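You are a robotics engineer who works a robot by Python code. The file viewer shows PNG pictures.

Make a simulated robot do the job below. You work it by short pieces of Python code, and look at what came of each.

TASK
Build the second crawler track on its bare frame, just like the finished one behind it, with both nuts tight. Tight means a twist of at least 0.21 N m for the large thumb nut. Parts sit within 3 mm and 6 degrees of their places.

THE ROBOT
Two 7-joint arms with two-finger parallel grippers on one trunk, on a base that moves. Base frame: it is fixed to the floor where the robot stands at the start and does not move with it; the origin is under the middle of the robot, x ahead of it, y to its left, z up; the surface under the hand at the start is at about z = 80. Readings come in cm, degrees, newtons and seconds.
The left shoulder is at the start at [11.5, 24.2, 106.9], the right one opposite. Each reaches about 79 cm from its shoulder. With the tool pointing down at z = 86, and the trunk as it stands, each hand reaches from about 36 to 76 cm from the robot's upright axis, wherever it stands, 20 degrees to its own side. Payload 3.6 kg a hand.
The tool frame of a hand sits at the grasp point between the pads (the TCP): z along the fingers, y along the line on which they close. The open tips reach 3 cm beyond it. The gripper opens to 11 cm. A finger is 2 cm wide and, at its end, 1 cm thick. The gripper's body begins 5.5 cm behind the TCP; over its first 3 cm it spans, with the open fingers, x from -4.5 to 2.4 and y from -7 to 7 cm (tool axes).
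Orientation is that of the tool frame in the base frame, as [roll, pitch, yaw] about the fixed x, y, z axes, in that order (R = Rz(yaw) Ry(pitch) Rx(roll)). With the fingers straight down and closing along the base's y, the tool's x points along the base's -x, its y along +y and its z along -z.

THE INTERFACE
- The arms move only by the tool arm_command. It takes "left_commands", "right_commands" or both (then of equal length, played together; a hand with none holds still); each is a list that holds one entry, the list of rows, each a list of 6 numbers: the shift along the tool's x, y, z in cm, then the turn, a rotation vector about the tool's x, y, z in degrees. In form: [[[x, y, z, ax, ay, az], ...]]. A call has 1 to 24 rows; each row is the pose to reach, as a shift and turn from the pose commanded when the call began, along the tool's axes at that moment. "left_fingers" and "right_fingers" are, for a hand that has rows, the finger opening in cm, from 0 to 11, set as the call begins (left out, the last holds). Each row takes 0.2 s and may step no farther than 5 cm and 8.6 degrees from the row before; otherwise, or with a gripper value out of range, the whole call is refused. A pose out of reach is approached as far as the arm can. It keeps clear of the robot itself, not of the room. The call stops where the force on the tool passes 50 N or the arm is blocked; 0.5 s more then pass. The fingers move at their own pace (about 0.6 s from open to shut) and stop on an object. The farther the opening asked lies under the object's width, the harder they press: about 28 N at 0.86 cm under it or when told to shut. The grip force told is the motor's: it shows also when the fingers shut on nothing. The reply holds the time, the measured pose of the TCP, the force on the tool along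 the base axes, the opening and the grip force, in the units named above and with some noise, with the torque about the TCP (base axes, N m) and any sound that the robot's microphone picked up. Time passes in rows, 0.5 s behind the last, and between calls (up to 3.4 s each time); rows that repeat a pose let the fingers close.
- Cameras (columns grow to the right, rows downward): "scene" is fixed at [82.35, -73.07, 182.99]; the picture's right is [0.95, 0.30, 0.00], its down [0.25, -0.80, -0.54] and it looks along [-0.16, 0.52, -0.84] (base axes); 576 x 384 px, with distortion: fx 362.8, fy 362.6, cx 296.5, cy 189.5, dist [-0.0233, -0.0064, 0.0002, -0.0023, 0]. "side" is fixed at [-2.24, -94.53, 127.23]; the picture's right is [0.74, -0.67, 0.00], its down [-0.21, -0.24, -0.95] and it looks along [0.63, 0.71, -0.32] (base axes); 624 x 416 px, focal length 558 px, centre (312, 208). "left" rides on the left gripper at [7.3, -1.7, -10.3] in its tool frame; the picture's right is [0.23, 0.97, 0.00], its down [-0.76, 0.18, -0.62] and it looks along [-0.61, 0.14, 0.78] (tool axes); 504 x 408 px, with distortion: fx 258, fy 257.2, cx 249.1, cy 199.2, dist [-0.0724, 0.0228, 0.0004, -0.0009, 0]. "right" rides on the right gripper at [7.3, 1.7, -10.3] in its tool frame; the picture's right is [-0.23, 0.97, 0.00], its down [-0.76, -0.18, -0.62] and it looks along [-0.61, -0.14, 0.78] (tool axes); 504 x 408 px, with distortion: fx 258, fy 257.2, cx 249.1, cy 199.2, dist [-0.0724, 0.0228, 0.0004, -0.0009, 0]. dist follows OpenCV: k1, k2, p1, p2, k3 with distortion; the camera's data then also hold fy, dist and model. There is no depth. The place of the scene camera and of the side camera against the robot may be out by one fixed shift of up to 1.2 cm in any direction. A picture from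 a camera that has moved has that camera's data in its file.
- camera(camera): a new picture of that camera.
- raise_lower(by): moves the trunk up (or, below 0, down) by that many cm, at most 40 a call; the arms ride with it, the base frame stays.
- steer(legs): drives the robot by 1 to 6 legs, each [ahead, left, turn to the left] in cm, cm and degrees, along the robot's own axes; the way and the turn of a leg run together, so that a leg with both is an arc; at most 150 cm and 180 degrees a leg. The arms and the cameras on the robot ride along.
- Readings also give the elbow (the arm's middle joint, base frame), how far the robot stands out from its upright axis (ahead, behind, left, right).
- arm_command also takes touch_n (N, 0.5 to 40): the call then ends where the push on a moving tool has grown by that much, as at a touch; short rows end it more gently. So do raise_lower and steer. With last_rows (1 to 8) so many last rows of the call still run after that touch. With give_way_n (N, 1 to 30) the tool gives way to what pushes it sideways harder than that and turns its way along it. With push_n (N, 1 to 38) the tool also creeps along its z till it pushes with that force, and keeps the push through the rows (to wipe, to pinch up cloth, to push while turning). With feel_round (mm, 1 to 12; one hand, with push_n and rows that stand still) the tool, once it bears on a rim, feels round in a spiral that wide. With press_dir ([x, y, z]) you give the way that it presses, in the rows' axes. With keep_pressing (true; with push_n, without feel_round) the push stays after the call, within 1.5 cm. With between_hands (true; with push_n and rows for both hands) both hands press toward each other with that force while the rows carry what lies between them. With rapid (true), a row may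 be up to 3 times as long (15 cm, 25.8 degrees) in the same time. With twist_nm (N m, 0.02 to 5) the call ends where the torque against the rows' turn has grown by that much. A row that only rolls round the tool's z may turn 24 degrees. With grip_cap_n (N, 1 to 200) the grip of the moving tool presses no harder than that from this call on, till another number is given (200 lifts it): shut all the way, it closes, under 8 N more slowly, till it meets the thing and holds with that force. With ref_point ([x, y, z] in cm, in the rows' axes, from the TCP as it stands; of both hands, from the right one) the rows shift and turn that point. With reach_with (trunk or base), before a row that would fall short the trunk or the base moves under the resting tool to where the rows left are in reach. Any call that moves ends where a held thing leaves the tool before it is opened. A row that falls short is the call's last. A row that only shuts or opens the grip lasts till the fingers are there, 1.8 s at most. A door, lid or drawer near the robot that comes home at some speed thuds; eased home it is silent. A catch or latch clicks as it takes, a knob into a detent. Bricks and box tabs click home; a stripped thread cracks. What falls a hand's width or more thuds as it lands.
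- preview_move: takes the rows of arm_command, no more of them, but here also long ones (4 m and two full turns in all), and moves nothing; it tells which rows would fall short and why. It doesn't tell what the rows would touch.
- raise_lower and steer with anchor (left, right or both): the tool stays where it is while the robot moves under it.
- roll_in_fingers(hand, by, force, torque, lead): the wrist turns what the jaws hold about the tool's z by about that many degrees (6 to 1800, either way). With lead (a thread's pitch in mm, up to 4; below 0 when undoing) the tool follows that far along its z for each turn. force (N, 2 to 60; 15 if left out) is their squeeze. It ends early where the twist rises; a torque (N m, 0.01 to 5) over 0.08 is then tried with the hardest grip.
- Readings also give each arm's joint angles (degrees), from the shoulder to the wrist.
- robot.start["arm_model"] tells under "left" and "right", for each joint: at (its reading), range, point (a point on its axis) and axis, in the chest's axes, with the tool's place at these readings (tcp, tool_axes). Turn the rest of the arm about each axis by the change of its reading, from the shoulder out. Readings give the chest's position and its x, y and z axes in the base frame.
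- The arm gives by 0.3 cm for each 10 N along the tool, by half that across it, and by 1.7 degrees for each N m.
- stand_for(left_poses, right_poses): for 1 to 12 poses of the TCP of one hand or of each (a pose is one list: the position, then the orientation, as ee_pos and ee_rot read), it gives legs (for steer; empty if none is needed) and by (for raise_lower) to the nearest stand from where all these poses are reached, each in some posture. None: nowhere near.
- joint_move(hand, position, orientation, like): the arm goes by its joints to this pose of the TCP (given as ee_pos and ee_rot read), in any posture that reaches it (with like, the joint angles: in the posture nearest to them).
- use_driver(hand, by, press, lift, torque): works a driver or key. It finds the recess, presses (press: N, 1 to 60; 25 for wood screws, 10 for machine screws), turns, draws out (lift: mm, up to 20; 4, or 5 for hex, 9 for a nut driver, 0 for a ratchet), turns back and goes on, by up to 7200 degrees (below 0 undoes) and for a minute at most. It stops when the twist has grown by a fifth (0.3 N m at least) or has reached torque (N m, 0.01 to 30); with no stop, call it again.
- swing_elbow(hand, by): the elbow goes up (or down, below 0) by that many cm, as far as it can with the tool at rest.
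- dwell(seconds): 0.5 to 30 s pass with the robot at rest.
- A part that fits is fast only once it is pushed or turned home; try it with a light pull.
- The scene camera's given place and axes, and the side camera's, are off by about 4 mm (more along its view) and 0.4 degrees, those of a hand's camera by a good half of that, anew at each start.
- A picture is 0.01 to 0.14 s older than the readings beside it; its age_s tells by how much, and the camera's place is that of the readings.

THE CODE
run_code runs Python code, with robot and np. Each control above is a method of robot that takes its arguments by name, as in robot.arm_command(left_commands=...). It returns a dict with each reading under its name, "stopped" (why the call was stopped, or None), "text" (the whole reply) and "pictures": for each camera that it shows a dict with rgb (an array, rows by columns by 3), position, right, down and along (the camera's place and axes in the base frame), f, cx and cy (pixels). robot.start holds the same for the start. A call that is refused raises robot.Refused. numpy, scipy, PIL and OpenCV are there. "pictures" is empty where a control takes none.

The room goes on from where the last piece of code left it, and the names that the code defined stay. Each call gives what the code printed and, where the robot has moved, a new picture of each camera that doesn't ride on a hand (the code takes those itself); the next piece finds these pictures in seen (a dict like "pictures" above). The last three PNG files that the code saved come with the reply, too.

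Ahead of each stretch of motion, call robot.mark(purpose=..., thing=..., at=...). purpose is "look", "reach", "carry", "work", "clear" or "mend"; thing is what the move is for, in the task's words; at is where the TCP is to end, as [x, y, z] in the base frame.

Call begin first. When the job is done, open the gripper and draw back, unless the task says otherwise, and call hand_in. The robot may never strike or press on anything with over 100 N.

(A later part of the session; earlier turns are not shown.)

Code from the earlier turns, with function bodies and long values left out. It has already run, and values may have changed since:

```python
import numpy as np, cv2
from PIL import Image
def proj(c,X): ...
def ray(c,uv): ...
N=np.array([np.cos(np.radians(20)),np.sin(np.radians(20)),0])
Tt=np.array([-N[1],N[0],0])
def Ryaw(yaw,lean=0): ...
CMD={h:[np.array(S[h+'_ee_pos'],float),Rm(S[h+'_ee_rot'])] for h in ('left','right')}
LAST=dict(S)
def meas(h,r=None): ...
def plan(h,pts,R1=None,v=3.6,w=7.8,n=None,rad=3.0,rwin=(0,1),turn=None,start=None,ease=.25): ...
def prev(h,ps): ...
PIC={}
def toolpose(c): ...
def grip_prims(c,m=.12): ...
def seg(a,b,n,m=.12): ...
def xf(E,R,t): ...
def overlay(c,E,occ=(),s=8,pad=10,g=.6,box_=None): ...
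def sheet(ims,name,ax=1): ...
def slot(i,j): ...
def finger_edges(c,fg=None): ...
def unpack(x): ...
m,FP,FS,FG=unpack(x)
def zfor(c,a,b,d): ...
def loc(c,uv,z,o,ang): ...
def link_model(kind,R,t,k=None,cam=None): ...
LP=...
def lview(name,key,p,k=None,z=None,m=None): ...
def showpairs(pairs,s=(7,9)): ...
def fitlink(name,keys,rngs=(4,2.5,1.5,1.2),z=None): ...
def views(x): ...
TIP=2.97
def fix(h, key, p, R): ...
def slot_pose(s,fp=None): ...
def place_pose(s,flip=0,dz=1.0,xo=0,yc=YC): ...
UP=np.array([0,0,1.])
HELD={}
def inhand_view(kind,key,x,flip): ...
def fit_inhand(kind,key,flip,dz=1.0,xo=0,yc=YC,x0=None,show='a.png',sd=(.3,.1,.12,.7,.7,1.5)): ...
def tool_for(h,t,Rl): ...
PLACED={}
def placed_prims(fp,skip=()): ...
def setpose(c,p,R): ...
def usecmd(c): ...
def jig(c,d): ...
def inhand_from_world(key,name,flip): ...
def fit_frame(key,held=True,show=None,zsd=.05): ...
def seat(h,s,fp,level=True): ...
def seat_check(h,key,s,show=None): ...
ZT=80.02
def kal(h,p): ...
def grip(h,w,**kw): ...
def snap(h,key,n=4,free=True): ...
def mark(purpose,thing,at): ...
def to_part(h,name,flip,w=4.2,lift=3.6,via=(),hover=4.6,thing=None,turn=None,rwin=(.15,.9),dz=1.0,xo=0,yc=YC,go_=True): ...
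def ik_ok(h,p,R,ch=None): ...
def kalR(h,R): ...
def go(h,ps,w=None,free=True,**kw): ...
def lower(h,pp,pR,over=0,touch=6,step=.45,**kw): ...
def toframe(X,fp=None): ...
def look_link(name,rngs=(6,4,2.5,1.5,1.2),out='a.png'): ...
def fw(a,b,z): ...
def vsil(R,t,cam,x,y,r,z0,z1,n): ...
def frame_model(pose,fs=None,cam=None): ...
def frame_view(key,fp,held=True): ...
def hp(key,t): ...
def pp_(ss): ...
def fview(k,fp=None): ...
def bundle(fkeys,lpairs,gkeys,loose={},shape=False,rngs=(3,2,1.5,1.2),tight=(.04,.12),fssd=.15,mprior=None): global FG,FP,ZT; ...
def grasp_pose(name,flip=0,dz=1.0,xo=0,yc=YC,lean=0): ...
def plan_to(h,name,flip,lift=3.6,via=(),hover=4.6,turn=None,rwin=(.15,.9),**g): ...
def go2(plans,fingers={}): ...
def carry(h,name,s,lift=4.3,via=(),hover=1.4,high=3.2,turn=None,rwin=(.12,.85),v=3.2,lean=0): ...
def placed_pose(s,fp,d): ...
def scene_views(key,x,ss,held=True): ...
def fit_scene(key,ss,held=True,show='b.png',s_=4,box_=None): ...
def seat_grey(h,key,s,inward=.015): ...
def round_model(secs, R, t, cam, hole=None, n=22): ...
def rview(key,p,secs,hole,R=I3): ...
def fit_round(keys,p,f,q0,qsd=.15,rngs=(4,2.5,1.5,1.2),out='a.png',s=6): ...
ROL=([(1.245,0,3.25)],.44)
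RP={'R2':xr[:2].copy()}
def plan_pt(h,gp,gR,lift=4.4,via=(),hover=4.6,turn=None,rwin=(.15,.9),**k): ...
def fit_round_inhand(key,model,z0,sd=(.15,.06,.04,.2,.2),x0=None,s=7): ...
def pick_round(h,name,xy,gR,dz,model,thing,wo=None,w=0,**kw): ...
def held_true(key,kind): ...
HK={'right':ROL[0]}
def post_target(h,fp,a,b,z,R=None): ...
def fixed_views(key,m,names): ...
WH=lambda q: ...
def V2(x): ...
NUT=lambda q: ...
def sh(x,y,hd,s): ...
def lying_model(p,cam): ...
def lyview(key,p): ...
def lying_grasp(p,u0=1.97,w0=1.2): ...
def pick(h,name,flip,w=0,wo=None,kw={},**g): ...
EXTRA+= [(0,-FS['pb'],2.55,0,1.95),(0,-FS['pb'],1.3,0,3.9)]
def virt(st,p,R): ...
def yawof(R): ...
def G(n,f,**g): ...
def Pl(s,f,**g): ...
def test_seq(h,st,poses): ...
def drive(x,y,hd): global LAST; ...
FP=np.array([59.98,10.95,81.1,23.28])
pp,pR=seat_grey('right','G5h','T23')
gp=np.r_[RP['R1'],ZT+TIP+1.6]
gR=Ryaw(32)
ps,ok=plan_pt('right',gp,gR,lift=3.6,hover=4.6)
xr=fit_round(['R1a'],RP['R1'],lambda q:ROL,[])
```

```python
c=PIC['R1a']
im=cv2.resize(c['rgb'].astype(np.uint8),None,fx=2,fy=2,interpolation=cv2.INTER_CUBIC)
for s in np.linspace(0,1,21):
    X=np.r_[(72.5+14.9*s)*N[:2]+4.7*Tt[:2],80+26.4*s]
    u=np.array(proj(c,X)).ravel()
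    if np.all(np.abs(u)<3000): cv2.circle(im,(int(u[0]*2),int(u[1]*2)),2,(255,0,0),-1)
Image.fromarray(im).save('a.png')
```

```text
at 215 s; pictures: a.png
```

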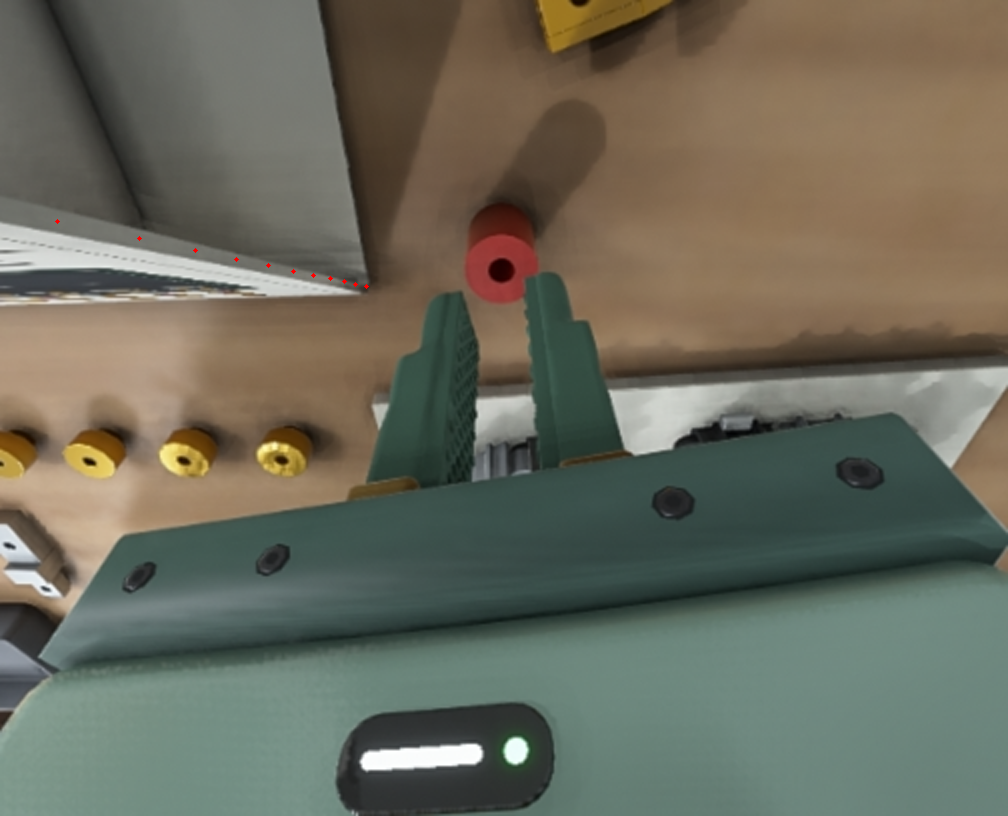

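```python
RP['R1']=np.array(xr[:2])
pick_round('right','R1',RP['R1'],Ryaw(32),1.6,ROL,'red roller',wo=3.9)
print(HELD['right'],HK)
```

```text
right pos [70.21 24.74 84.54] rot [179.8, 0.1, 32.1] err [-0.06  0.09 -0.02] F [0.7, 0.7, 1.5] T [0.03, -0.02, -0.01] w 2.37 g 27.8 q [102.2, 38.2, -90.7, 78.5, -125.3, 105.3, 28.0]
t 217.3 stopped None ["right joints allow a turn about the tool's z of: [160.0, -200.0]"]
R1g cam-cmd [ 0.199 -0.114 -0.02 ] read-cmd [-0.096  0.113 -0.015] tilt [-0.143 -0.024  0.084]
in hand [ 0.006 -0.005  4.569 -0.228 -0.   ] [0.018 0.012 0.028 0.177 0.162] [(40, 0.1)]
(array([ 0.006, -0.005,  4.569]), array([[ 1.   , -0.   ,  0.   ],
       [ 0.   , -1.   , -0.004],
       [ 0.   ,  0.004, -1.   ]]), array([ 0.006, -0.005,  4.569, -0.228, -0.   ])) {'right': None, 'left': None}
at 217 s; pictures: scene, side
```

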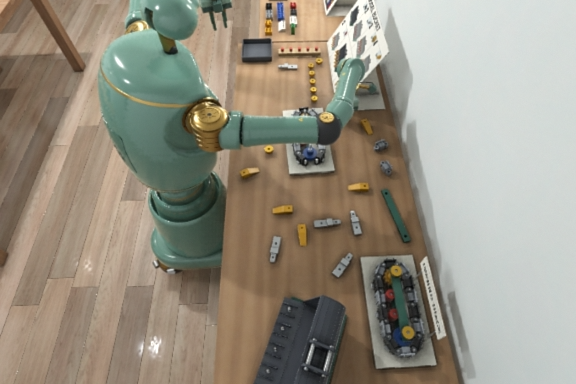

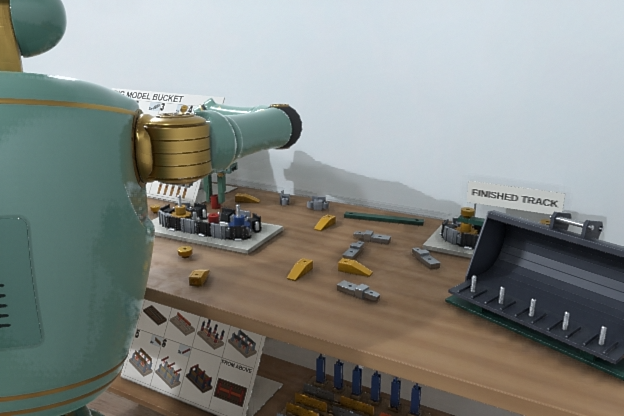

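```python
HK['right']=ROL[0]
pR=Ryaw(FP[3])
tp=post_target('right',FP,FS['qa'],FS['qb'],FS['gh']+.06,pR)
print(tp)
pp=tp[0] if isinstance(tp,tuple) else tp
p0=CMD['right'][0]
via=fw(2.6,3.0,0); via[2]=90.4
ps=plan('right',[p0+UP*5.6,via,np.r_[pp[:2],90.4],pp+UP*3.6],pR,v=3.2,rad=2.5,rwin=(.2,.8))
print(prev('right',ps))
for p,R in ps: print(np.round(p,1), round(np.degrees(np.arctan2(R[1,0],R[0,0])),0))
```

```text
[57.34  12.636 86.192]
every row is in reach
[70.3 24.6 85.2] 32.0
[70.3 24.6 87. ] 32.0
[69.8 24.1 89.7] 32.0
[67.8 21.9 90.2] 30.0
[65.7 19.7 90.3] 28.0
[63.7 17.4 90.3] 26.0
[61.5 15.3 90.4] 24.0
[59.1 13.6 90.4] 23.0
[57.5 12.7 90.3] 23.0
[57.3 12.6 89.8] 23.0
at 217 s; pictures: scene, side
```

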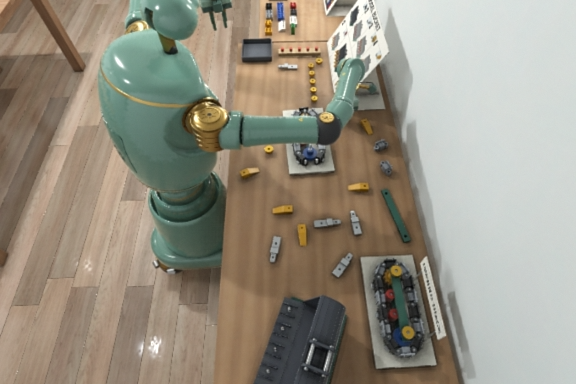

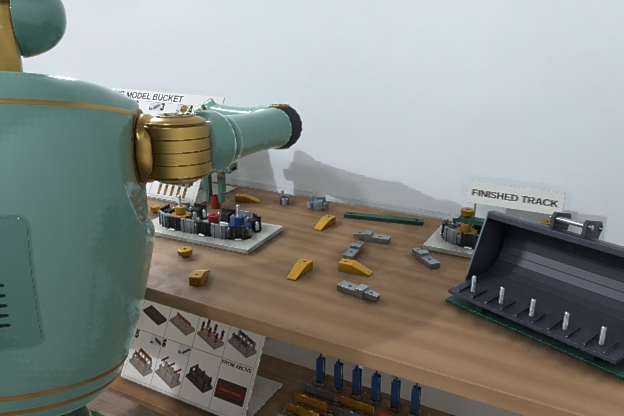

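```python
ps=plan('right',[p0+UP*5.6,via,np.r_[pp[:2],90.4],pp+UP*3.6],pR,v=2.8,rad=2.5,rwin=(.2,.8))
mark('carry','red roller',pp)
r=go('right',ps)
snap('right','R1h')
fit_round_inhand('R1h',ROL,4.57)
fp=fit_frame('R1h',show='b.png')
print(fp)
pp=post_target('right',fp,FS['qa'],FS['qb'],FS['gh']+.06,pR)
print(pp,CMD['right'][0])
```

```text
right pos [57.15 12.59 89.83] rot [180.0, -0.1, 23.4] err [-0.19 -0.05  0.04] F [0.2, 0.1, 0.4] T [-0.01, -0.03, 0.01] w 2.37 g 28.6 q [104.1, 54.4, -84.5, 125.4, -126.4, 115.3, 62.4]
t 220.1 stopped None ["right joints allow a turn about the tool's z of: [130.0, -240.0]"]
R1h cam-cmd [ 0.024 -0.098 -0.152] read-cmd [-0.161 -0.021  0.057] tilt [ 0.078 -0.037  0.073]
in hand [ 0.03  -0.005  4.547 -0.212  0.163] [0.016 0.009 0.026 0.147 0.154] [(41, 0.08)]
frame [59.986 10.934 81.067 23.358] d [ 0.006 -0.016 -0.033  0.078] [0.004 0.006 0.008 0.026] [(82, 0.2)]
[59.986 10.934 81.067 23.358]
[57.322 12.607 86.137] [57.311 12.611 89.773]
at 220 s; pictures: scene, side, b.png
```

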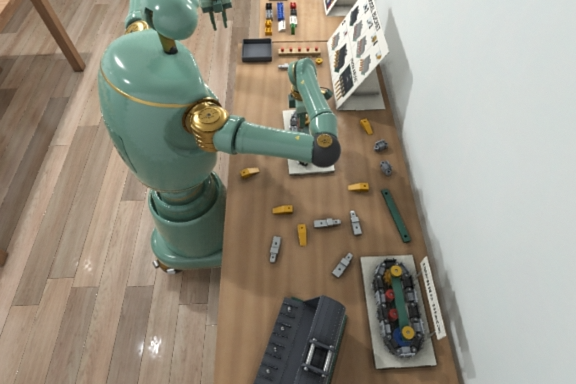

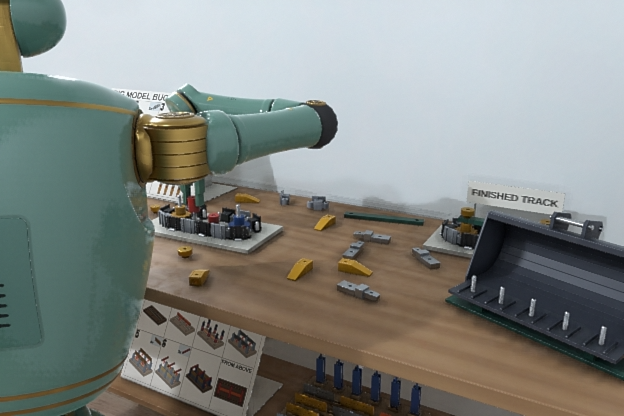

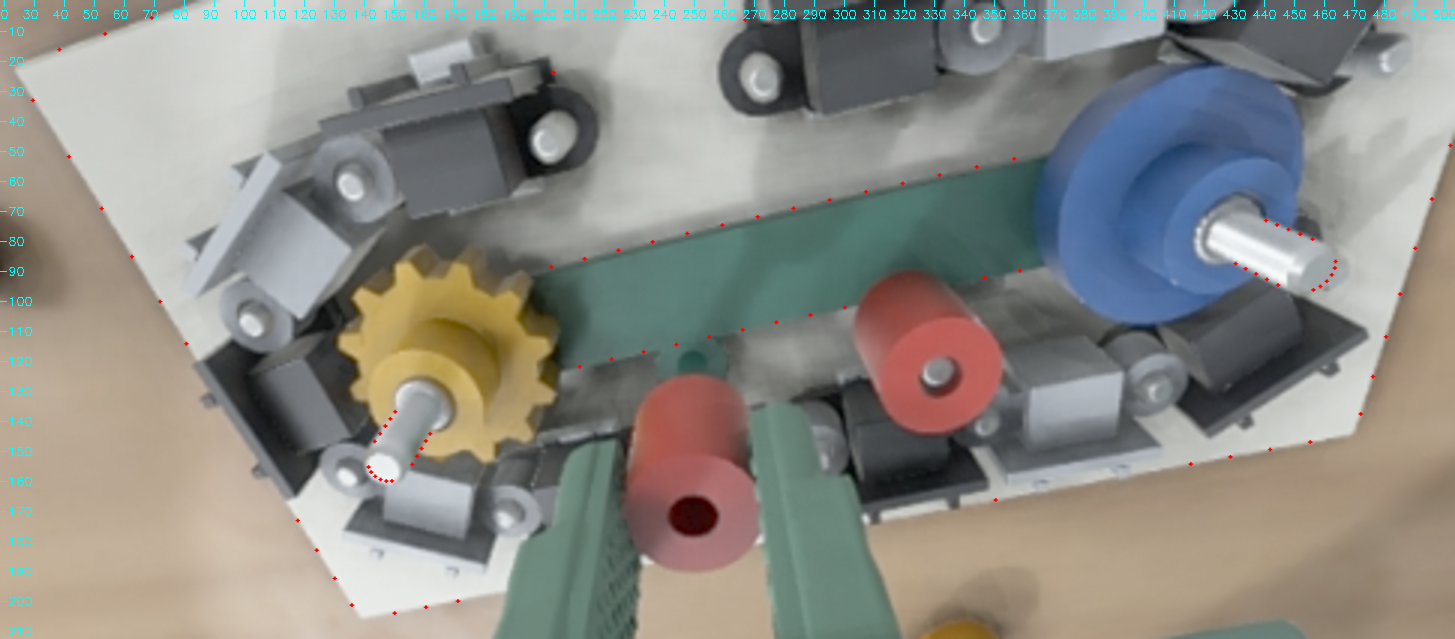

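```python
mark('carry','red roller',pp)
r=lower('right',pp,pR,over=0.03,touch=7,step=.45)
snap('right','R1s',free=False)
fit_round_inhand('R1s',ROL,4.57)
fp2=fit_frame('R1s',show='b.png')
```

```text
right pos [57.27 12.69 86.27] rot [-179.9, -0.2, 23.4] err [-0.05  0.08  0.16] F [0.7, 0.2, 3.6] T [0.05, 0.01, -0.01] w 2.37 g 27.3 q [99.3, 54.7, -86.1, 125.6, -129.7, 111.0, 64.4]
t 222.3 stopped None ["right joints allow a turn about the tool's z of: [130.0, -250.0]"]
height over seat 0.13267422135236018
R1s cam-cmd [ 0.048 -0.042  0.116] read-cmd [-0.052  0.083  0.163] tilt [ 0.215 -0.093  0.029]
in hand [ 0.006 -0.014  4.572 -0.144  0.024] [0.018 0.011 0.028 0.17  0.169] [(37, 0.15)]
frame [59.976 10.967 81.001 23.228] d [-0.004  0.017 -0.099 -0.052] [0.005 0.006 0.01  0.036] [(58, 0.16)]
at 222 s; pictures: scene, side, b.png
```

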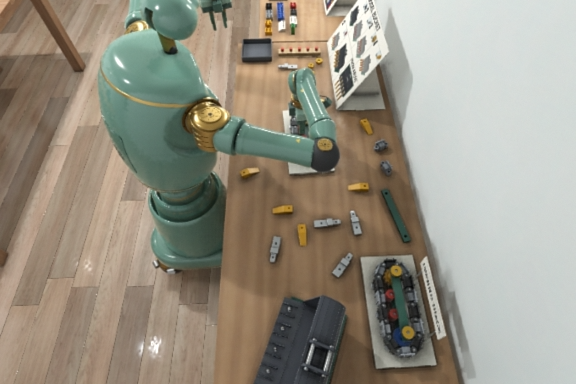

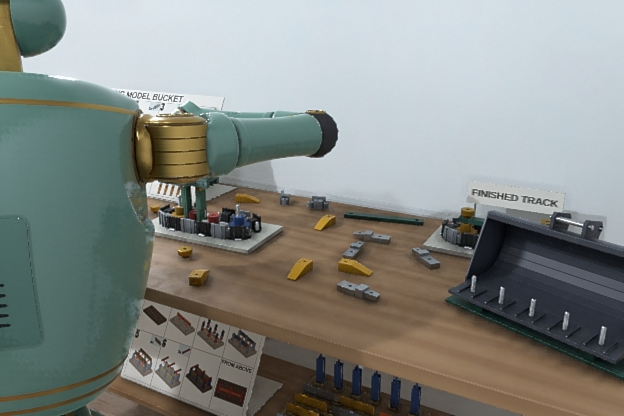

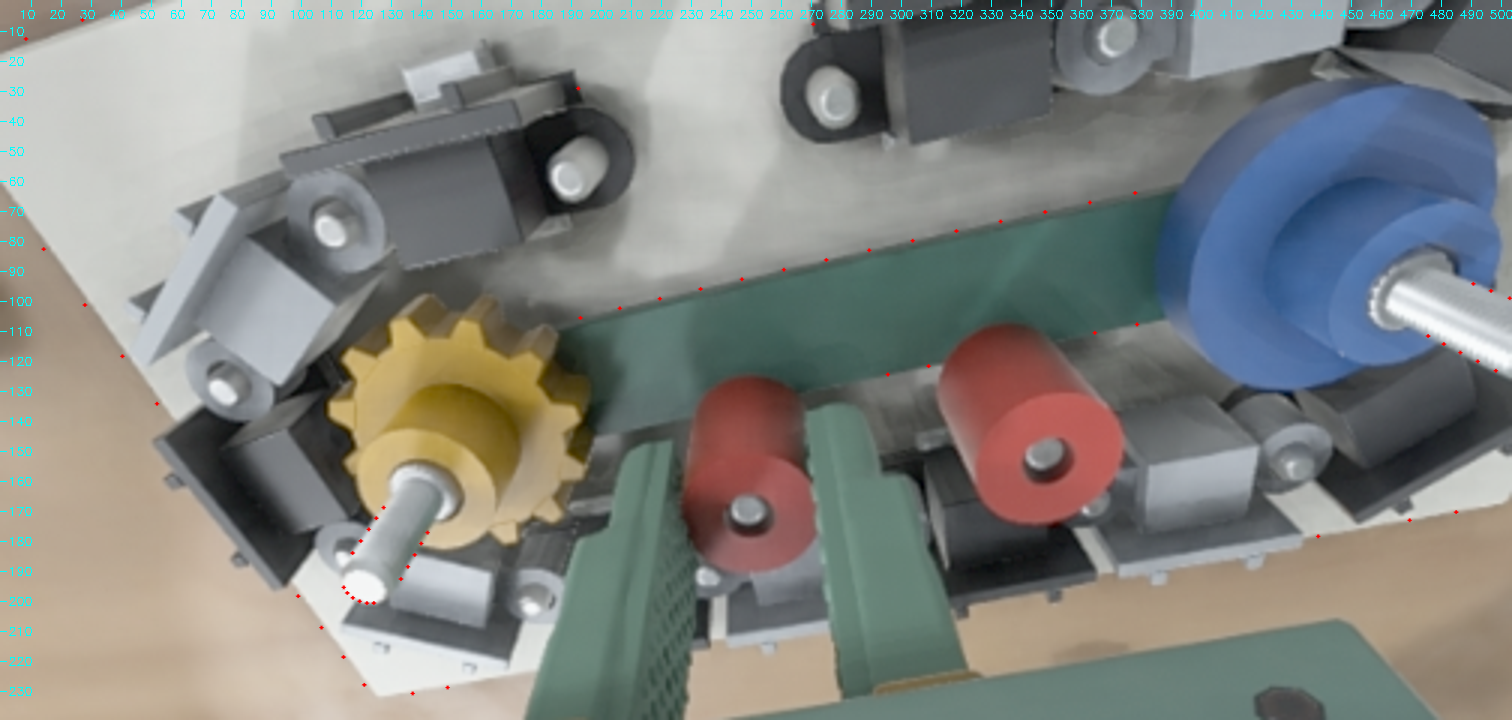

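```python
EXTRA.append((FS['qa'],FS['qb'],1.35,0,3.85)); HK['right']=None
mark('clear','red roller',CMD['right'][0]+UP*5)
grip('right',3.2)
via=fw(2.6,2.4,0); via[2]=90.2
ps,ok,gp=plan_to('right','G7',0,lift=4.2,via=[via],hover=4.6,rwin=(.3,.92))
print(ok,gp)
for p,R in ps: print(np.round(p,1), round(yawof(R)))
```

```text
right pos [57.23 12.62 86.16] rot [-179.9, -0.1, 23.4] err [-0.09  0.01  0.05] F [0.1, 1.2, 0.1] T [-0.04, -0.02, 0.0] w 3.23 g 0.0 q [99.1, 54.6, -86.2, 125.5, -129.8, 110.8, 64.4]
t 222.9 stopped None ["right joints allow a turn about the tool's z of: [130.0, -250.0]"]
right 21 every row is in reach
True [89.699  6.545 83.971]
[57.3 12.6 86.3] 23
[57.3 12.6 87. ] 23
[57.3 12.6 88.1] 23
[57.7 12.8 89.6] 23
[59.5 13.4 90.3] 23
[61.8 13.8 90.2] 23
[64.1 13.4 90.1] 23
[66.4 12.8 90.1] 18
[68.7 12.2 90. ] 11
[71.  11.6 89.9] 4
[73.3 11.  89.9] -4
[75.6 10.4 89.8] -11
[77.9  9.7 89.7] -19
[80.2  9.1 89.7] -26
[82.5  8.5 89.6] -34
[84.7  7.9 89.5] -41
[86.7  7.4 89.5] -48
[88.2  6.9 89.4] -50
[89.3  6.7 89.2] -50
[89.7  6.5 88.8] -50
[89.7  6.5 88.6] -50
at 223 s; pictures: scene, side
```

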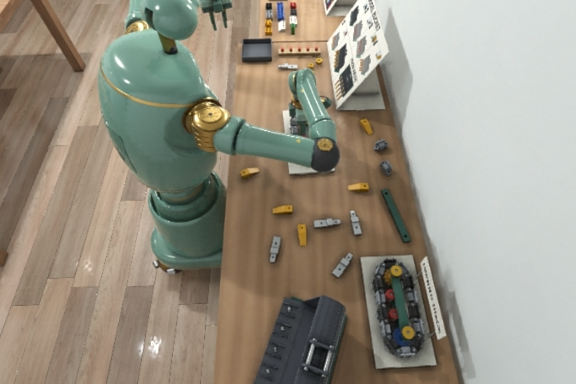

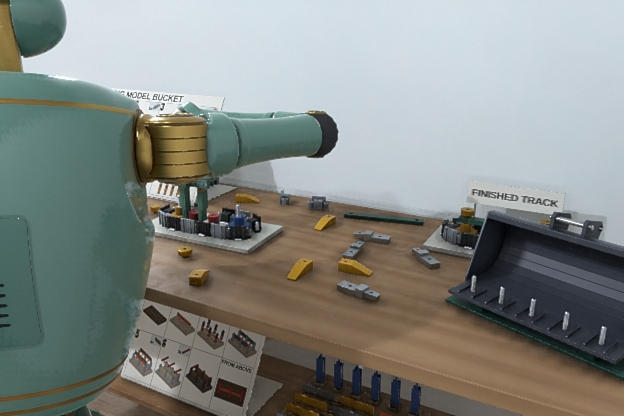

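```python
c=PIC['R1a']
tp_,tR_=toolpose(c) if toolpose.__code__.co_argcount==1 else (None,None)
print(tp_)
def tool_ray(c,u):
    d=np.array(ray(c,u)).ravel()
    return d
for u in [(61,267.5),(446.5,206.5),(504,270),(20,330)]:
    d=ray(c,u); d=np.array(d[-1] if isinstance(d,tuple) else d).ravel()
    o=tR_.T@(np.array(c['position'])-tp_); d=tR_.T@d
    print(u,'z=-5.5',np.round(o+d*(-5.5-o[2])/d[2],2),'x=2.4',np.round(o+d*(2.4-o[0])/d[0],2))
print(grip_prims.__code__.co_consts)
```

```text
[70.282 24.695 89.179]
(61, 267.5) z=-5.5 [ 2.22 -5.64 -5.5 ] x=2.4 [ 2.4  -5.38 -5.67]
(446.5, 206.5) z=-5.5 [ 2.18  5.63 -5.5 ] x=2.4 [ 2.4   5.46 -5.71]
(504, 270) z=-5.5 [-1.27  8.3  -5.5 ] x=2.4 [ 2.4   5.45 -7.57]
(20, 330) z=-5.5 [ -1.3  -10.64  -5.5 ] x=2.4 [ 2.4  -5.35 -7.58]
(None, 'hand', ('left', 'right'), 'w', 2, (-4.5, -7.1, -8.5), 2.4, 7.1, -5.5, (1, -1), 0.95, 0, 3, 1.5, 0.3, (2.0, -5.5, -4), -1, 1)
at 223 s; pictures: none, as the robot has not moved
```

```python
mark('reach','grey track link',gp)
r=go('right',ps)
snap('right','G7a')
look_link('G7')
```

```text
right pos [89.68  6.59 88.52] rot [-179.9, 0.0, -49.8] err [-0.02  0.04 -0.05] F [-0.3, -0.5, 0.6] T [0.01, -0.02, -0.02] w 3.23 g 0.1 q [102.2, 59.5, -82.7, 62.2, -131.0, 113.8, 67.8]
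t 227.7 stopped None ["right joints allow a turn about the tool's z of: [120.0, -240.0]"]
G7a cam-cmd [ 0.114 -0.056 -0.109] read-cmd [-0.037  0.047 -0.021] tilt [ 0.077 -0.114 -0.212]
G7 [ 89.431   6.424 -49.435] [0.003 0.004 0.106] [(121, 0.15)]
at 228 s; pictures: scene, side, a.png
```

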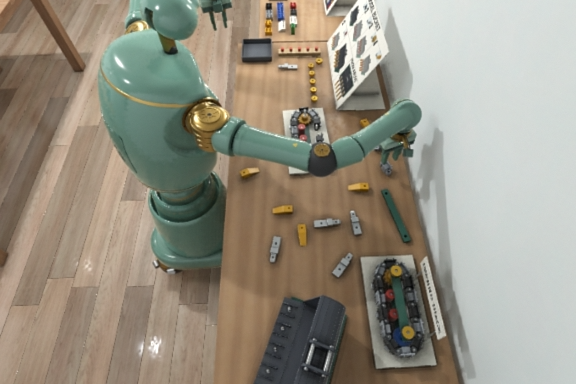

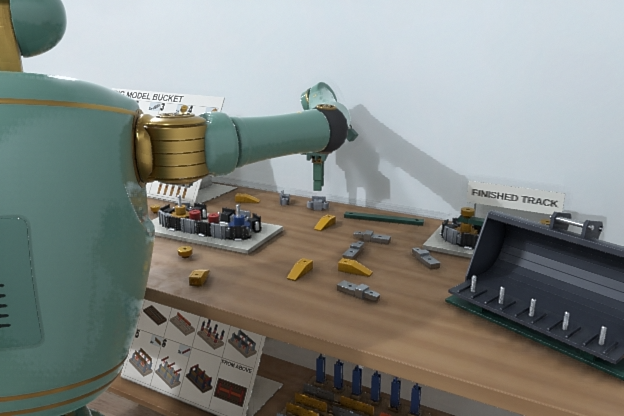

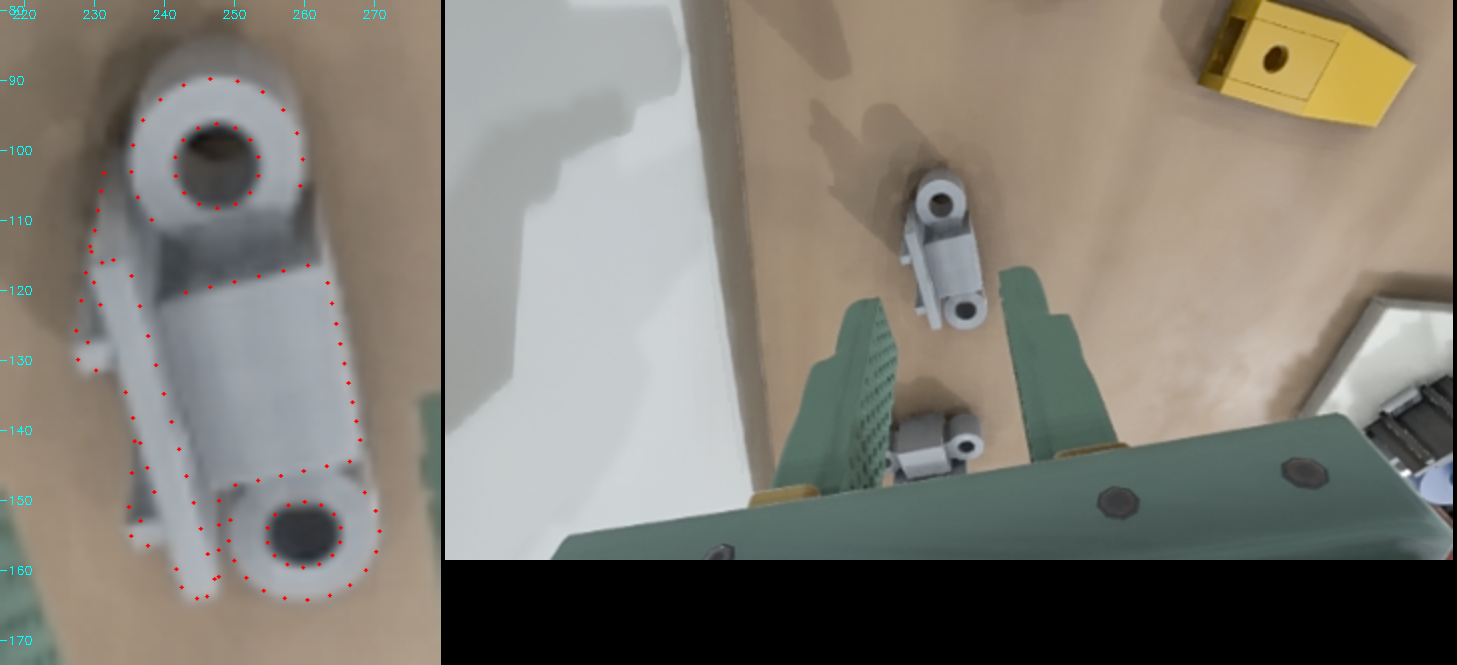

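```python
pick('right','G7',0,wo=3.8)
print(HELD['right'])
```

```text
right pos [89.66  6.68 84.08] rot [-180.0, 0.1, -49.6] err [-0.04  0.01  0.09] F [-0.1, -0.2, 1.3] T [0.02, -0.01, 0.03] w 2.29 g 27.9 q [95.7, 58.7, -80.8, 61.1, -128.8, 107.0, 70.7]
t 229.8 stopped None ["right joints allow a turn about the tool's z of: [110.0, -240.0]"]
G7g cam-cmd [ 0.082 -0.096 -0.02 ] read-cmd [-0.052  0.026  0.09 ] tilt [ 0.005 -0.059 -0.216]
[-0.006  0.37   3.989  0.     0.     0.   ]
in hand [ 0.025  0.387  4.001  0.047  0.175 -0.046] [0.013 0.006 0.019 0.128 0.126 0.102] [(101, 0.2)]
(array([0.025, 0.387, 4.001]), array([[ 1.   , -0.001, -0.003],
       [-0.001, -1.   ,  0.001],
       [-0.003, -0.001, -1.   ]]), array([ 0.025,  0.387,  4.001,  0.047,  0.175, -0.046]))
at 230 s; pictures: scene, side
```

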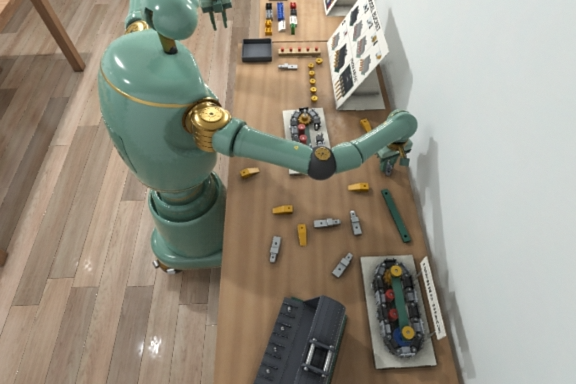

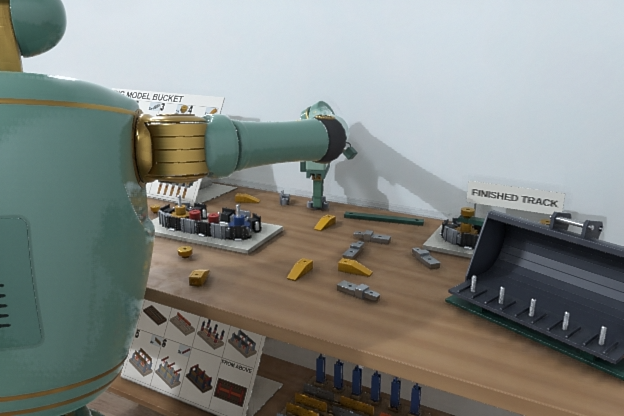

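```python
r=carry('right','G7','T12',lift=5.2,hover=3.4,high=4.8)
pp,pR=seat_grey('right','G7h','T12')
print(pp, CMD['right'][0])
```

```text
14 every row is in reach
right pos [81.77  9.15 89.67] rot [-179.7, -0.3, -55.8] err [0. 0. 0.] F [-0.1, 0.7, 0.2] T [-0.02, -0.01, 0.02] w 0.0 g 19.5 q [101.8, 63.2, -81.6, 84.2, -131.5, 116.5, 90.6]
t 231.7 stopped stopped in row 8 (right hand): the held thing left the tool; the commanded pose is now the measured one ["right joints allow a turn about the tool's z of: [100.0, -270.0]", 'stopped in row 8 (right hand): the held thing left the tool; the commanded pose is now the measured one']
G7h cam-cmd [ 0.068 -0.094 -0.029] read-cmd [-0.068  0.094  0.029] tilt [ 0.024 -0.053  0.085]
frame d [-0.068  0.052  0.001 -0.023] [0.063 0.025 0.099 0.139] [(16, 0.12), (0, None), (0, None)]
  S1 [0. 0. 0.] [0.06 0.05 1.  ]
  S2 [0. 0. 0.] [0.06 0.05 1.  ]
pin gap 3.999999999999997 mid off [-0.    -0.015  0.08 ] yaw off 2.842170943040401e-14
correction [-18.732   5.546  -4.456] turn -10.987567488846793
[63.106 14.602 85.185] [81.838  9.056 89.641]
at 232 s; pictures: scene, side, b.png
```

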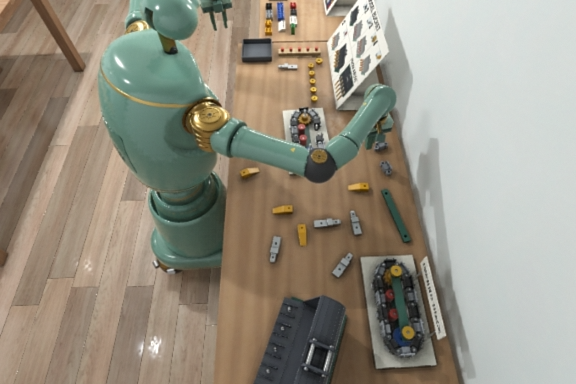

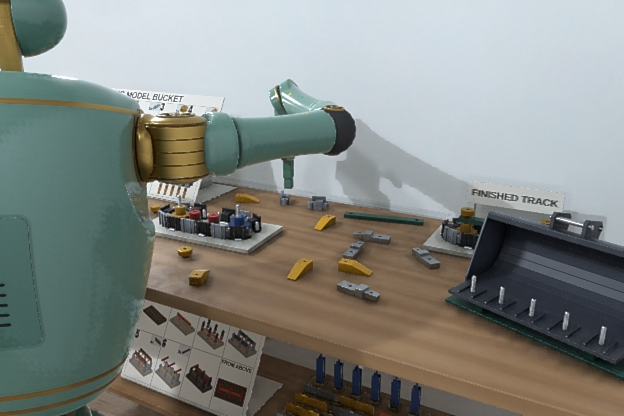

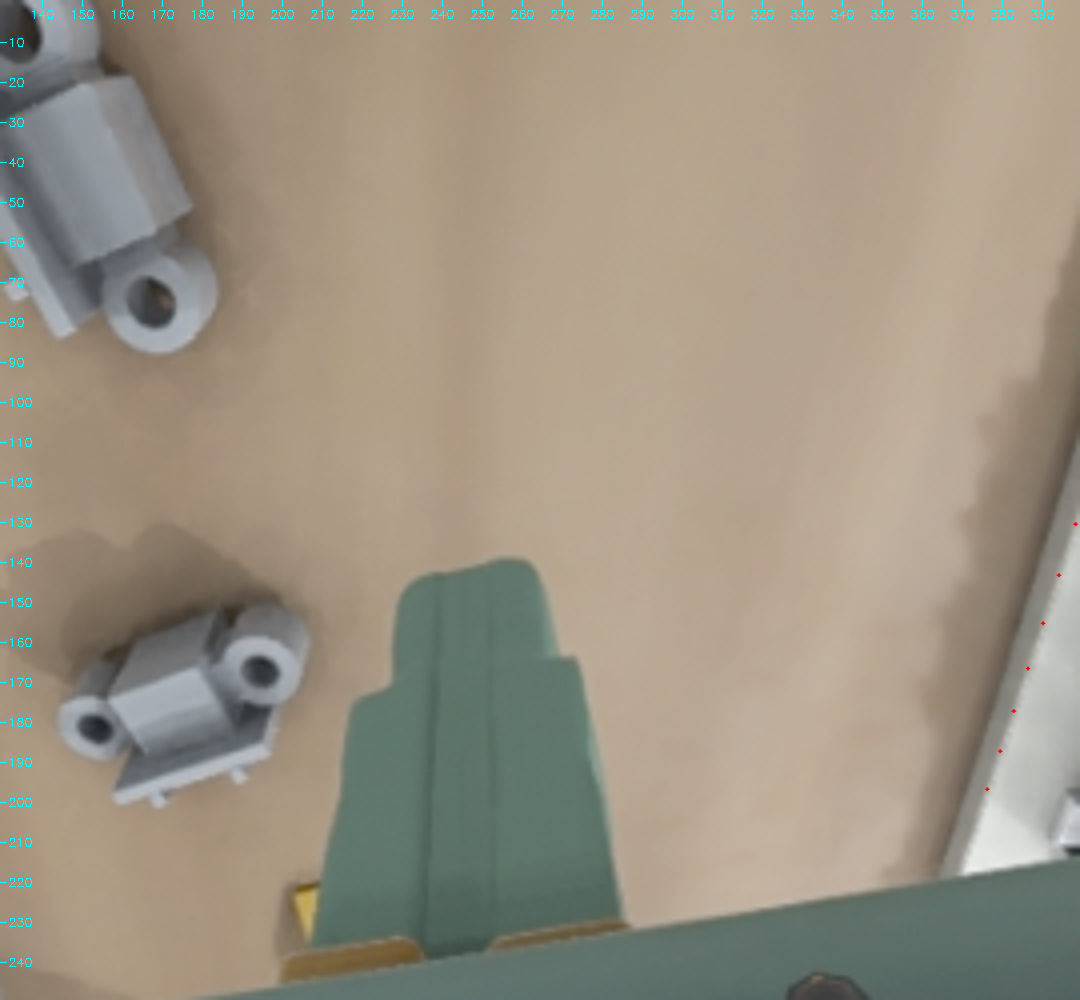

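```python
print(LAST if not isinstance(LAST,dict) else LAST.get('text','')[:1500])
old7=list(LP['G7'])
PIC['G7a_old']=PIC['G7a']; PIC['G7a']=PIC['G7h']
look_link('G7')
print(old7,LP['G7'])
```

```text
time: 231.7
left_ee_pos: [14.76, 41.96, 99.96]
left_ee_rot: [-180.0, -0.1, 127.7]
left_force: [0.3, -0.6, -0.1]
left_torque: [-0.01, 0.03, -0.01]
left_gripper_width: 3.18
left_grip_force: 0.1
left_joint angles: [132.1, 68.3, -95.9, 124.2, 152.4, -124.6, -4.6]
left_elbow: [-13.55, 41.12, 113.2]
right_ee_pos: [81.77, 9.15, 89.67]
right_ee_rot: [-179.7, -0.3, -55.8]
right_force: [-0.1, 0.7, 0.2]
right_torque: [-0.02, -0.01, 0.02]
right_gripper_width: 0.0
right_grip_force: 19.5
right_joint angles: [101.8, 63.2, -81.6, 84.2, -131.5, 116.5, 90.6]
right_elbow: [70.98, -17.83, 106.34]
right joints allow a turn about the tool's z of: [100.0, -270.0]
trunk travel left (down, up): [-18.7, 57.6]
robot x, y, heading: [13.33, -10.08, 52.9]
stands out: [62.2, 30.8, 58.7, 57.1]
chest position: [19.26, -1.81, 107.5]
chest axes: [[0.58, 0.7698, -0.2664], [-0.7987, 0.6018, 0.0001], [0.1604, 0.2127, 0.9639]]
stopped in row 8 (right hand): the held thing left the tool; the commanded pose is now the measured one
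G7 [ 89.461   6.343 -49.372] [0.003 0.003 0.107] [(104, 0.17)]
[np.float64(89.43071302564273), np.float64(6.423845937609784), np.float64(-49.43490435532154)] [np.float64(89.46096577836735), np.float64(6.342973032491874), np.float64(-49.37236356595356)]
at 232 s; pictures: a.png
```

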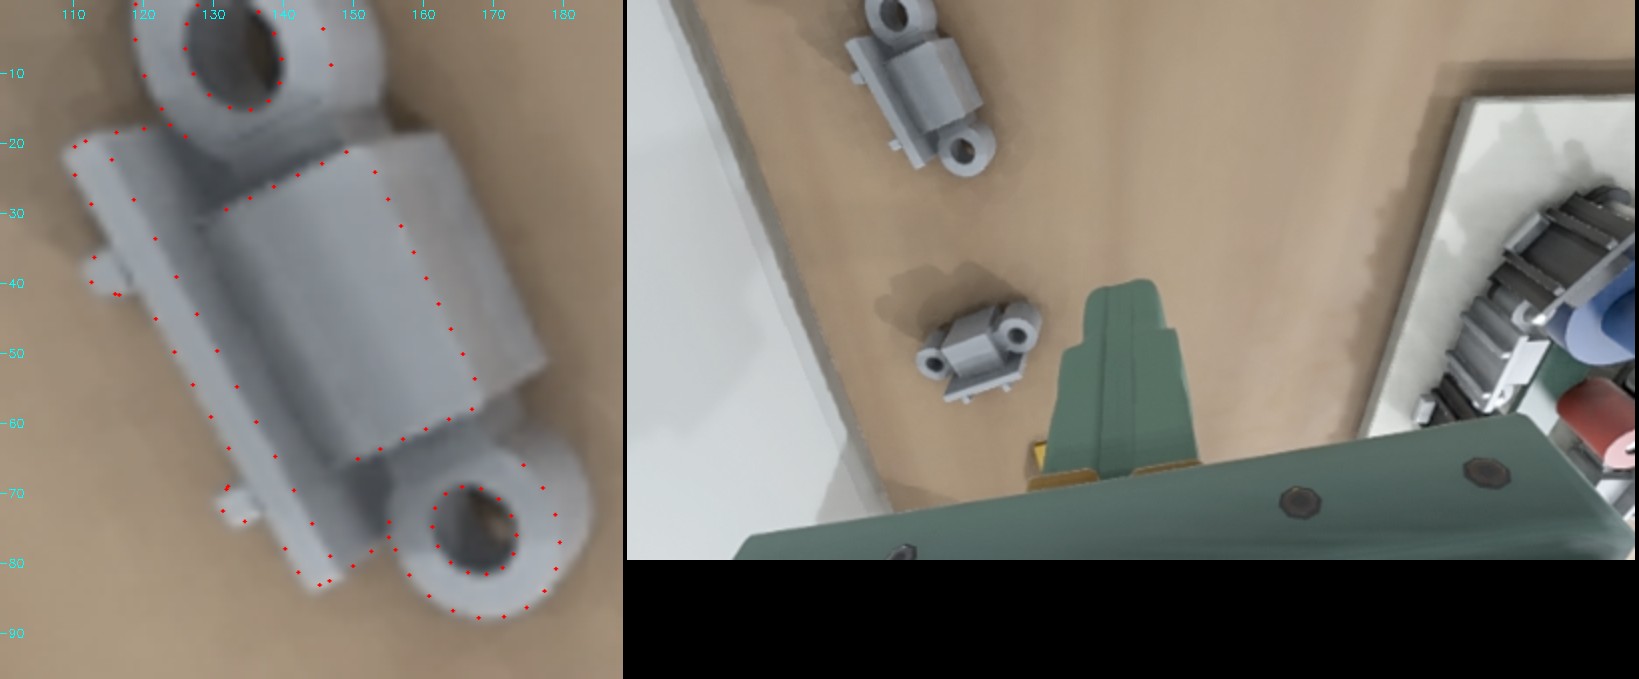

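```python
LP['G7']=old7
gp,gR=grasp_pose('G7',0)
ps=plan('right',[gp+UP*5.2,gp+UP*4.2],gR,v=2.8,rad=2,rwin=(0,.8))
print(prev('right',ps))
mark('mend','grey track link',gp)
r=go('right',ps,w=3.8)
snap('right','G7a')
look_link('G7')
```

```text
every row is in reach
right pos [89.79  6.78 88.08] rot [179.6, 0.0, -49.2] err [ 0.08  0.12 -0.09] F [-0.6, 0.5, 0.4] T [-0.01, 0.03, 0.0] w 3.81 g 0.0 q [102.3, 58.7, -84.1, 60.9, -129.8, 112.7, 67.3]
t 233.1 stopped None ["right joints allow a turn about the tool's z of: [120.0, -240.0]"]
G7a cam-cmd [ 0.128 -0.088 -0.087] read-cmd [ 0.006  0.106 -0.029] tilt [-0.057  0.065  0.181]
G7 [ 89.486   6.258 -49.542] [0.003 0.004 0.104] [(122, 0.19)]
at 233 s; pictures: scene, side, a.png
```

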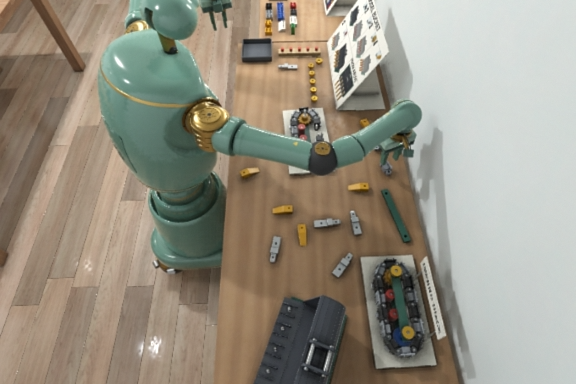

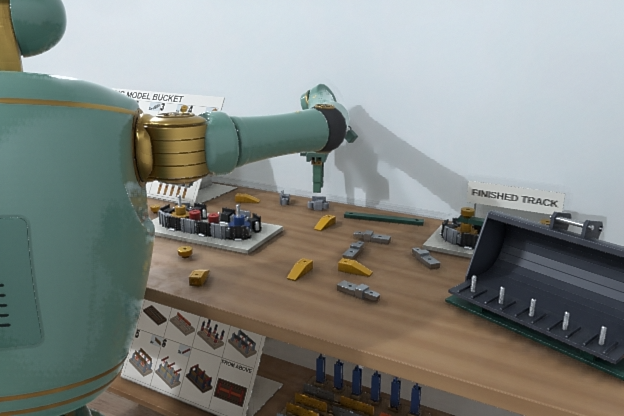

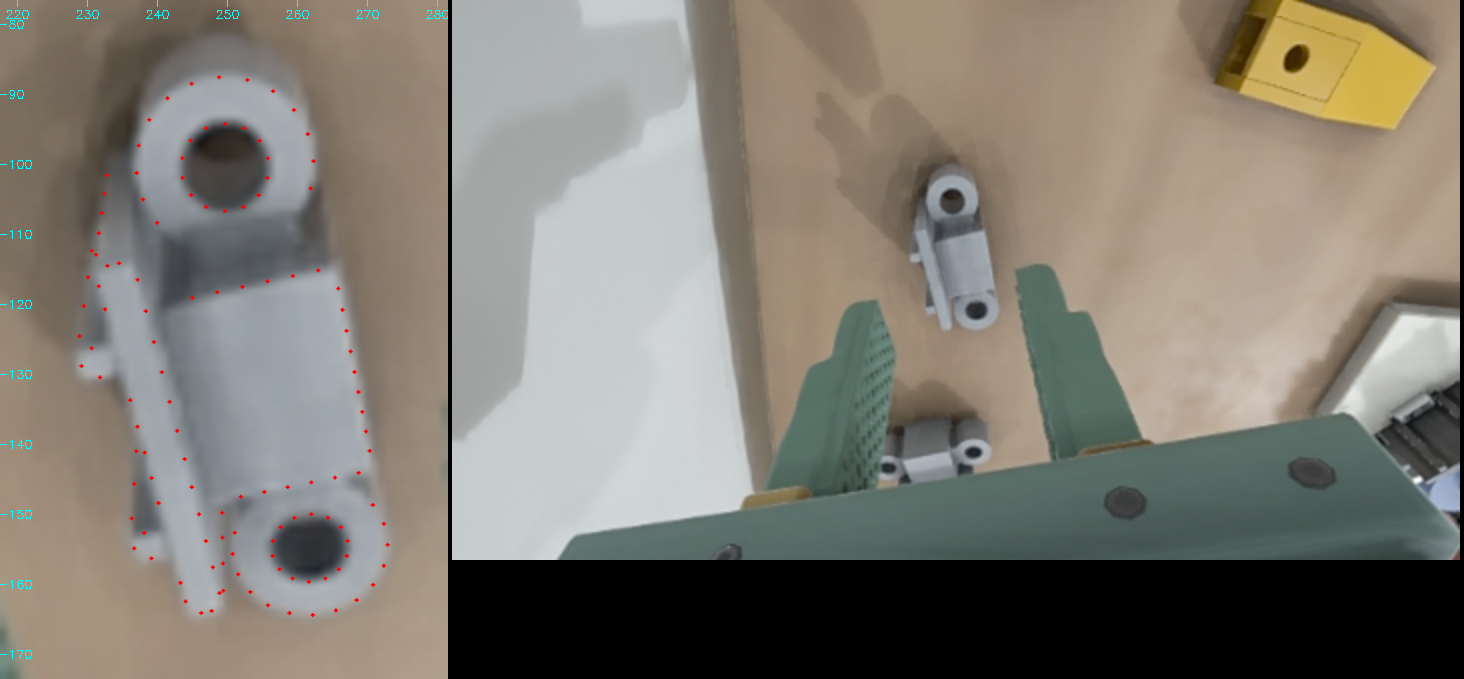

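```python
pick('right','G7',0)
r=carry('right','G7','T12',lift=5.2,hover=3.4,high=4.8,v=2.6)
if meas('right') is not None and LAST['right_gripper_width']>2:
    pp,pR=seat_grey('right','G7h','T12')
    print(pp, CMD['right'][0])
```

```text
large pose error [-0.307 -0.038 -0.061]
right pos [89.5   6.5  83.94] rot [-179.9, 0.2, -49.3] err [-0.27  0.   -0.03] F [-0.1, 0.4, -0.6] T [0.02, 0.01, -0.01] w 2.26 g 28.7 q [96.2, 58.9, -82.0, 61.3, -127.7, 106.2, 70.9]
t 235.1 stopped None ["right joints allow a turn about the tool's z of: [110.0, -240.0]"]
G7g cam-cmd [-0.015  0.004 -0.045] read-cmd [-0.262  0.001 -0.016] tilt [ 0.204 -0.041 -0.044]
[0.009 0.37  3.955 0.    0.    0.   ]
in hand [ 0.047  0.381  3.952  0.067  0.165 -0.146] [0.013 0.006 0.018 0.127 0.124 0.102] [(101, 0.16)]
17 every row is in reach
right pos [63.2  14.63 88.46] rot [-179.9, 0.2, -66.9] err [0.   0.07 0.01] F [0.1, 0.9, -0.5] T [-0.03, 0.01, 0.0] w 2.26 g 27.6 q [93.4, 54.3, -74.0, 113.9, -136.0, 121.7, 136.2]
t 239.0 stopped None ["right joints allow a turn about the tool's z of: [50.0, -320.0]"]
G7h cam-cmd [ 0.01   0.004 -0.003] read-cmd [0.001 0.052 0.007] tilt [ 0.279 -0.204  0.075]
frame d [ 0.015  0.046  0.003 -0.113] [0.018 0.04  0.012 0.069] [(38, 0.13), (17, 0.16), (78, 0.24)]
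  S1 [-0.071  0.1   -0.215] [0.044 0.019 0.655]
  S2 [ 0.07   0.01  -0.089] [0.044 0.006 0.162]
pin gap 4.141807335230358 mid off [-0.001  0.038  0.08 ] yaw off -1.1027606159444474
correction [ 0.046  0.026 -3.318] turn -0.7640117781709819
[63.244 14.603 85.135] [63.199 14.578 88.453]
at 239 s; pictures: scene, side, b.png
```

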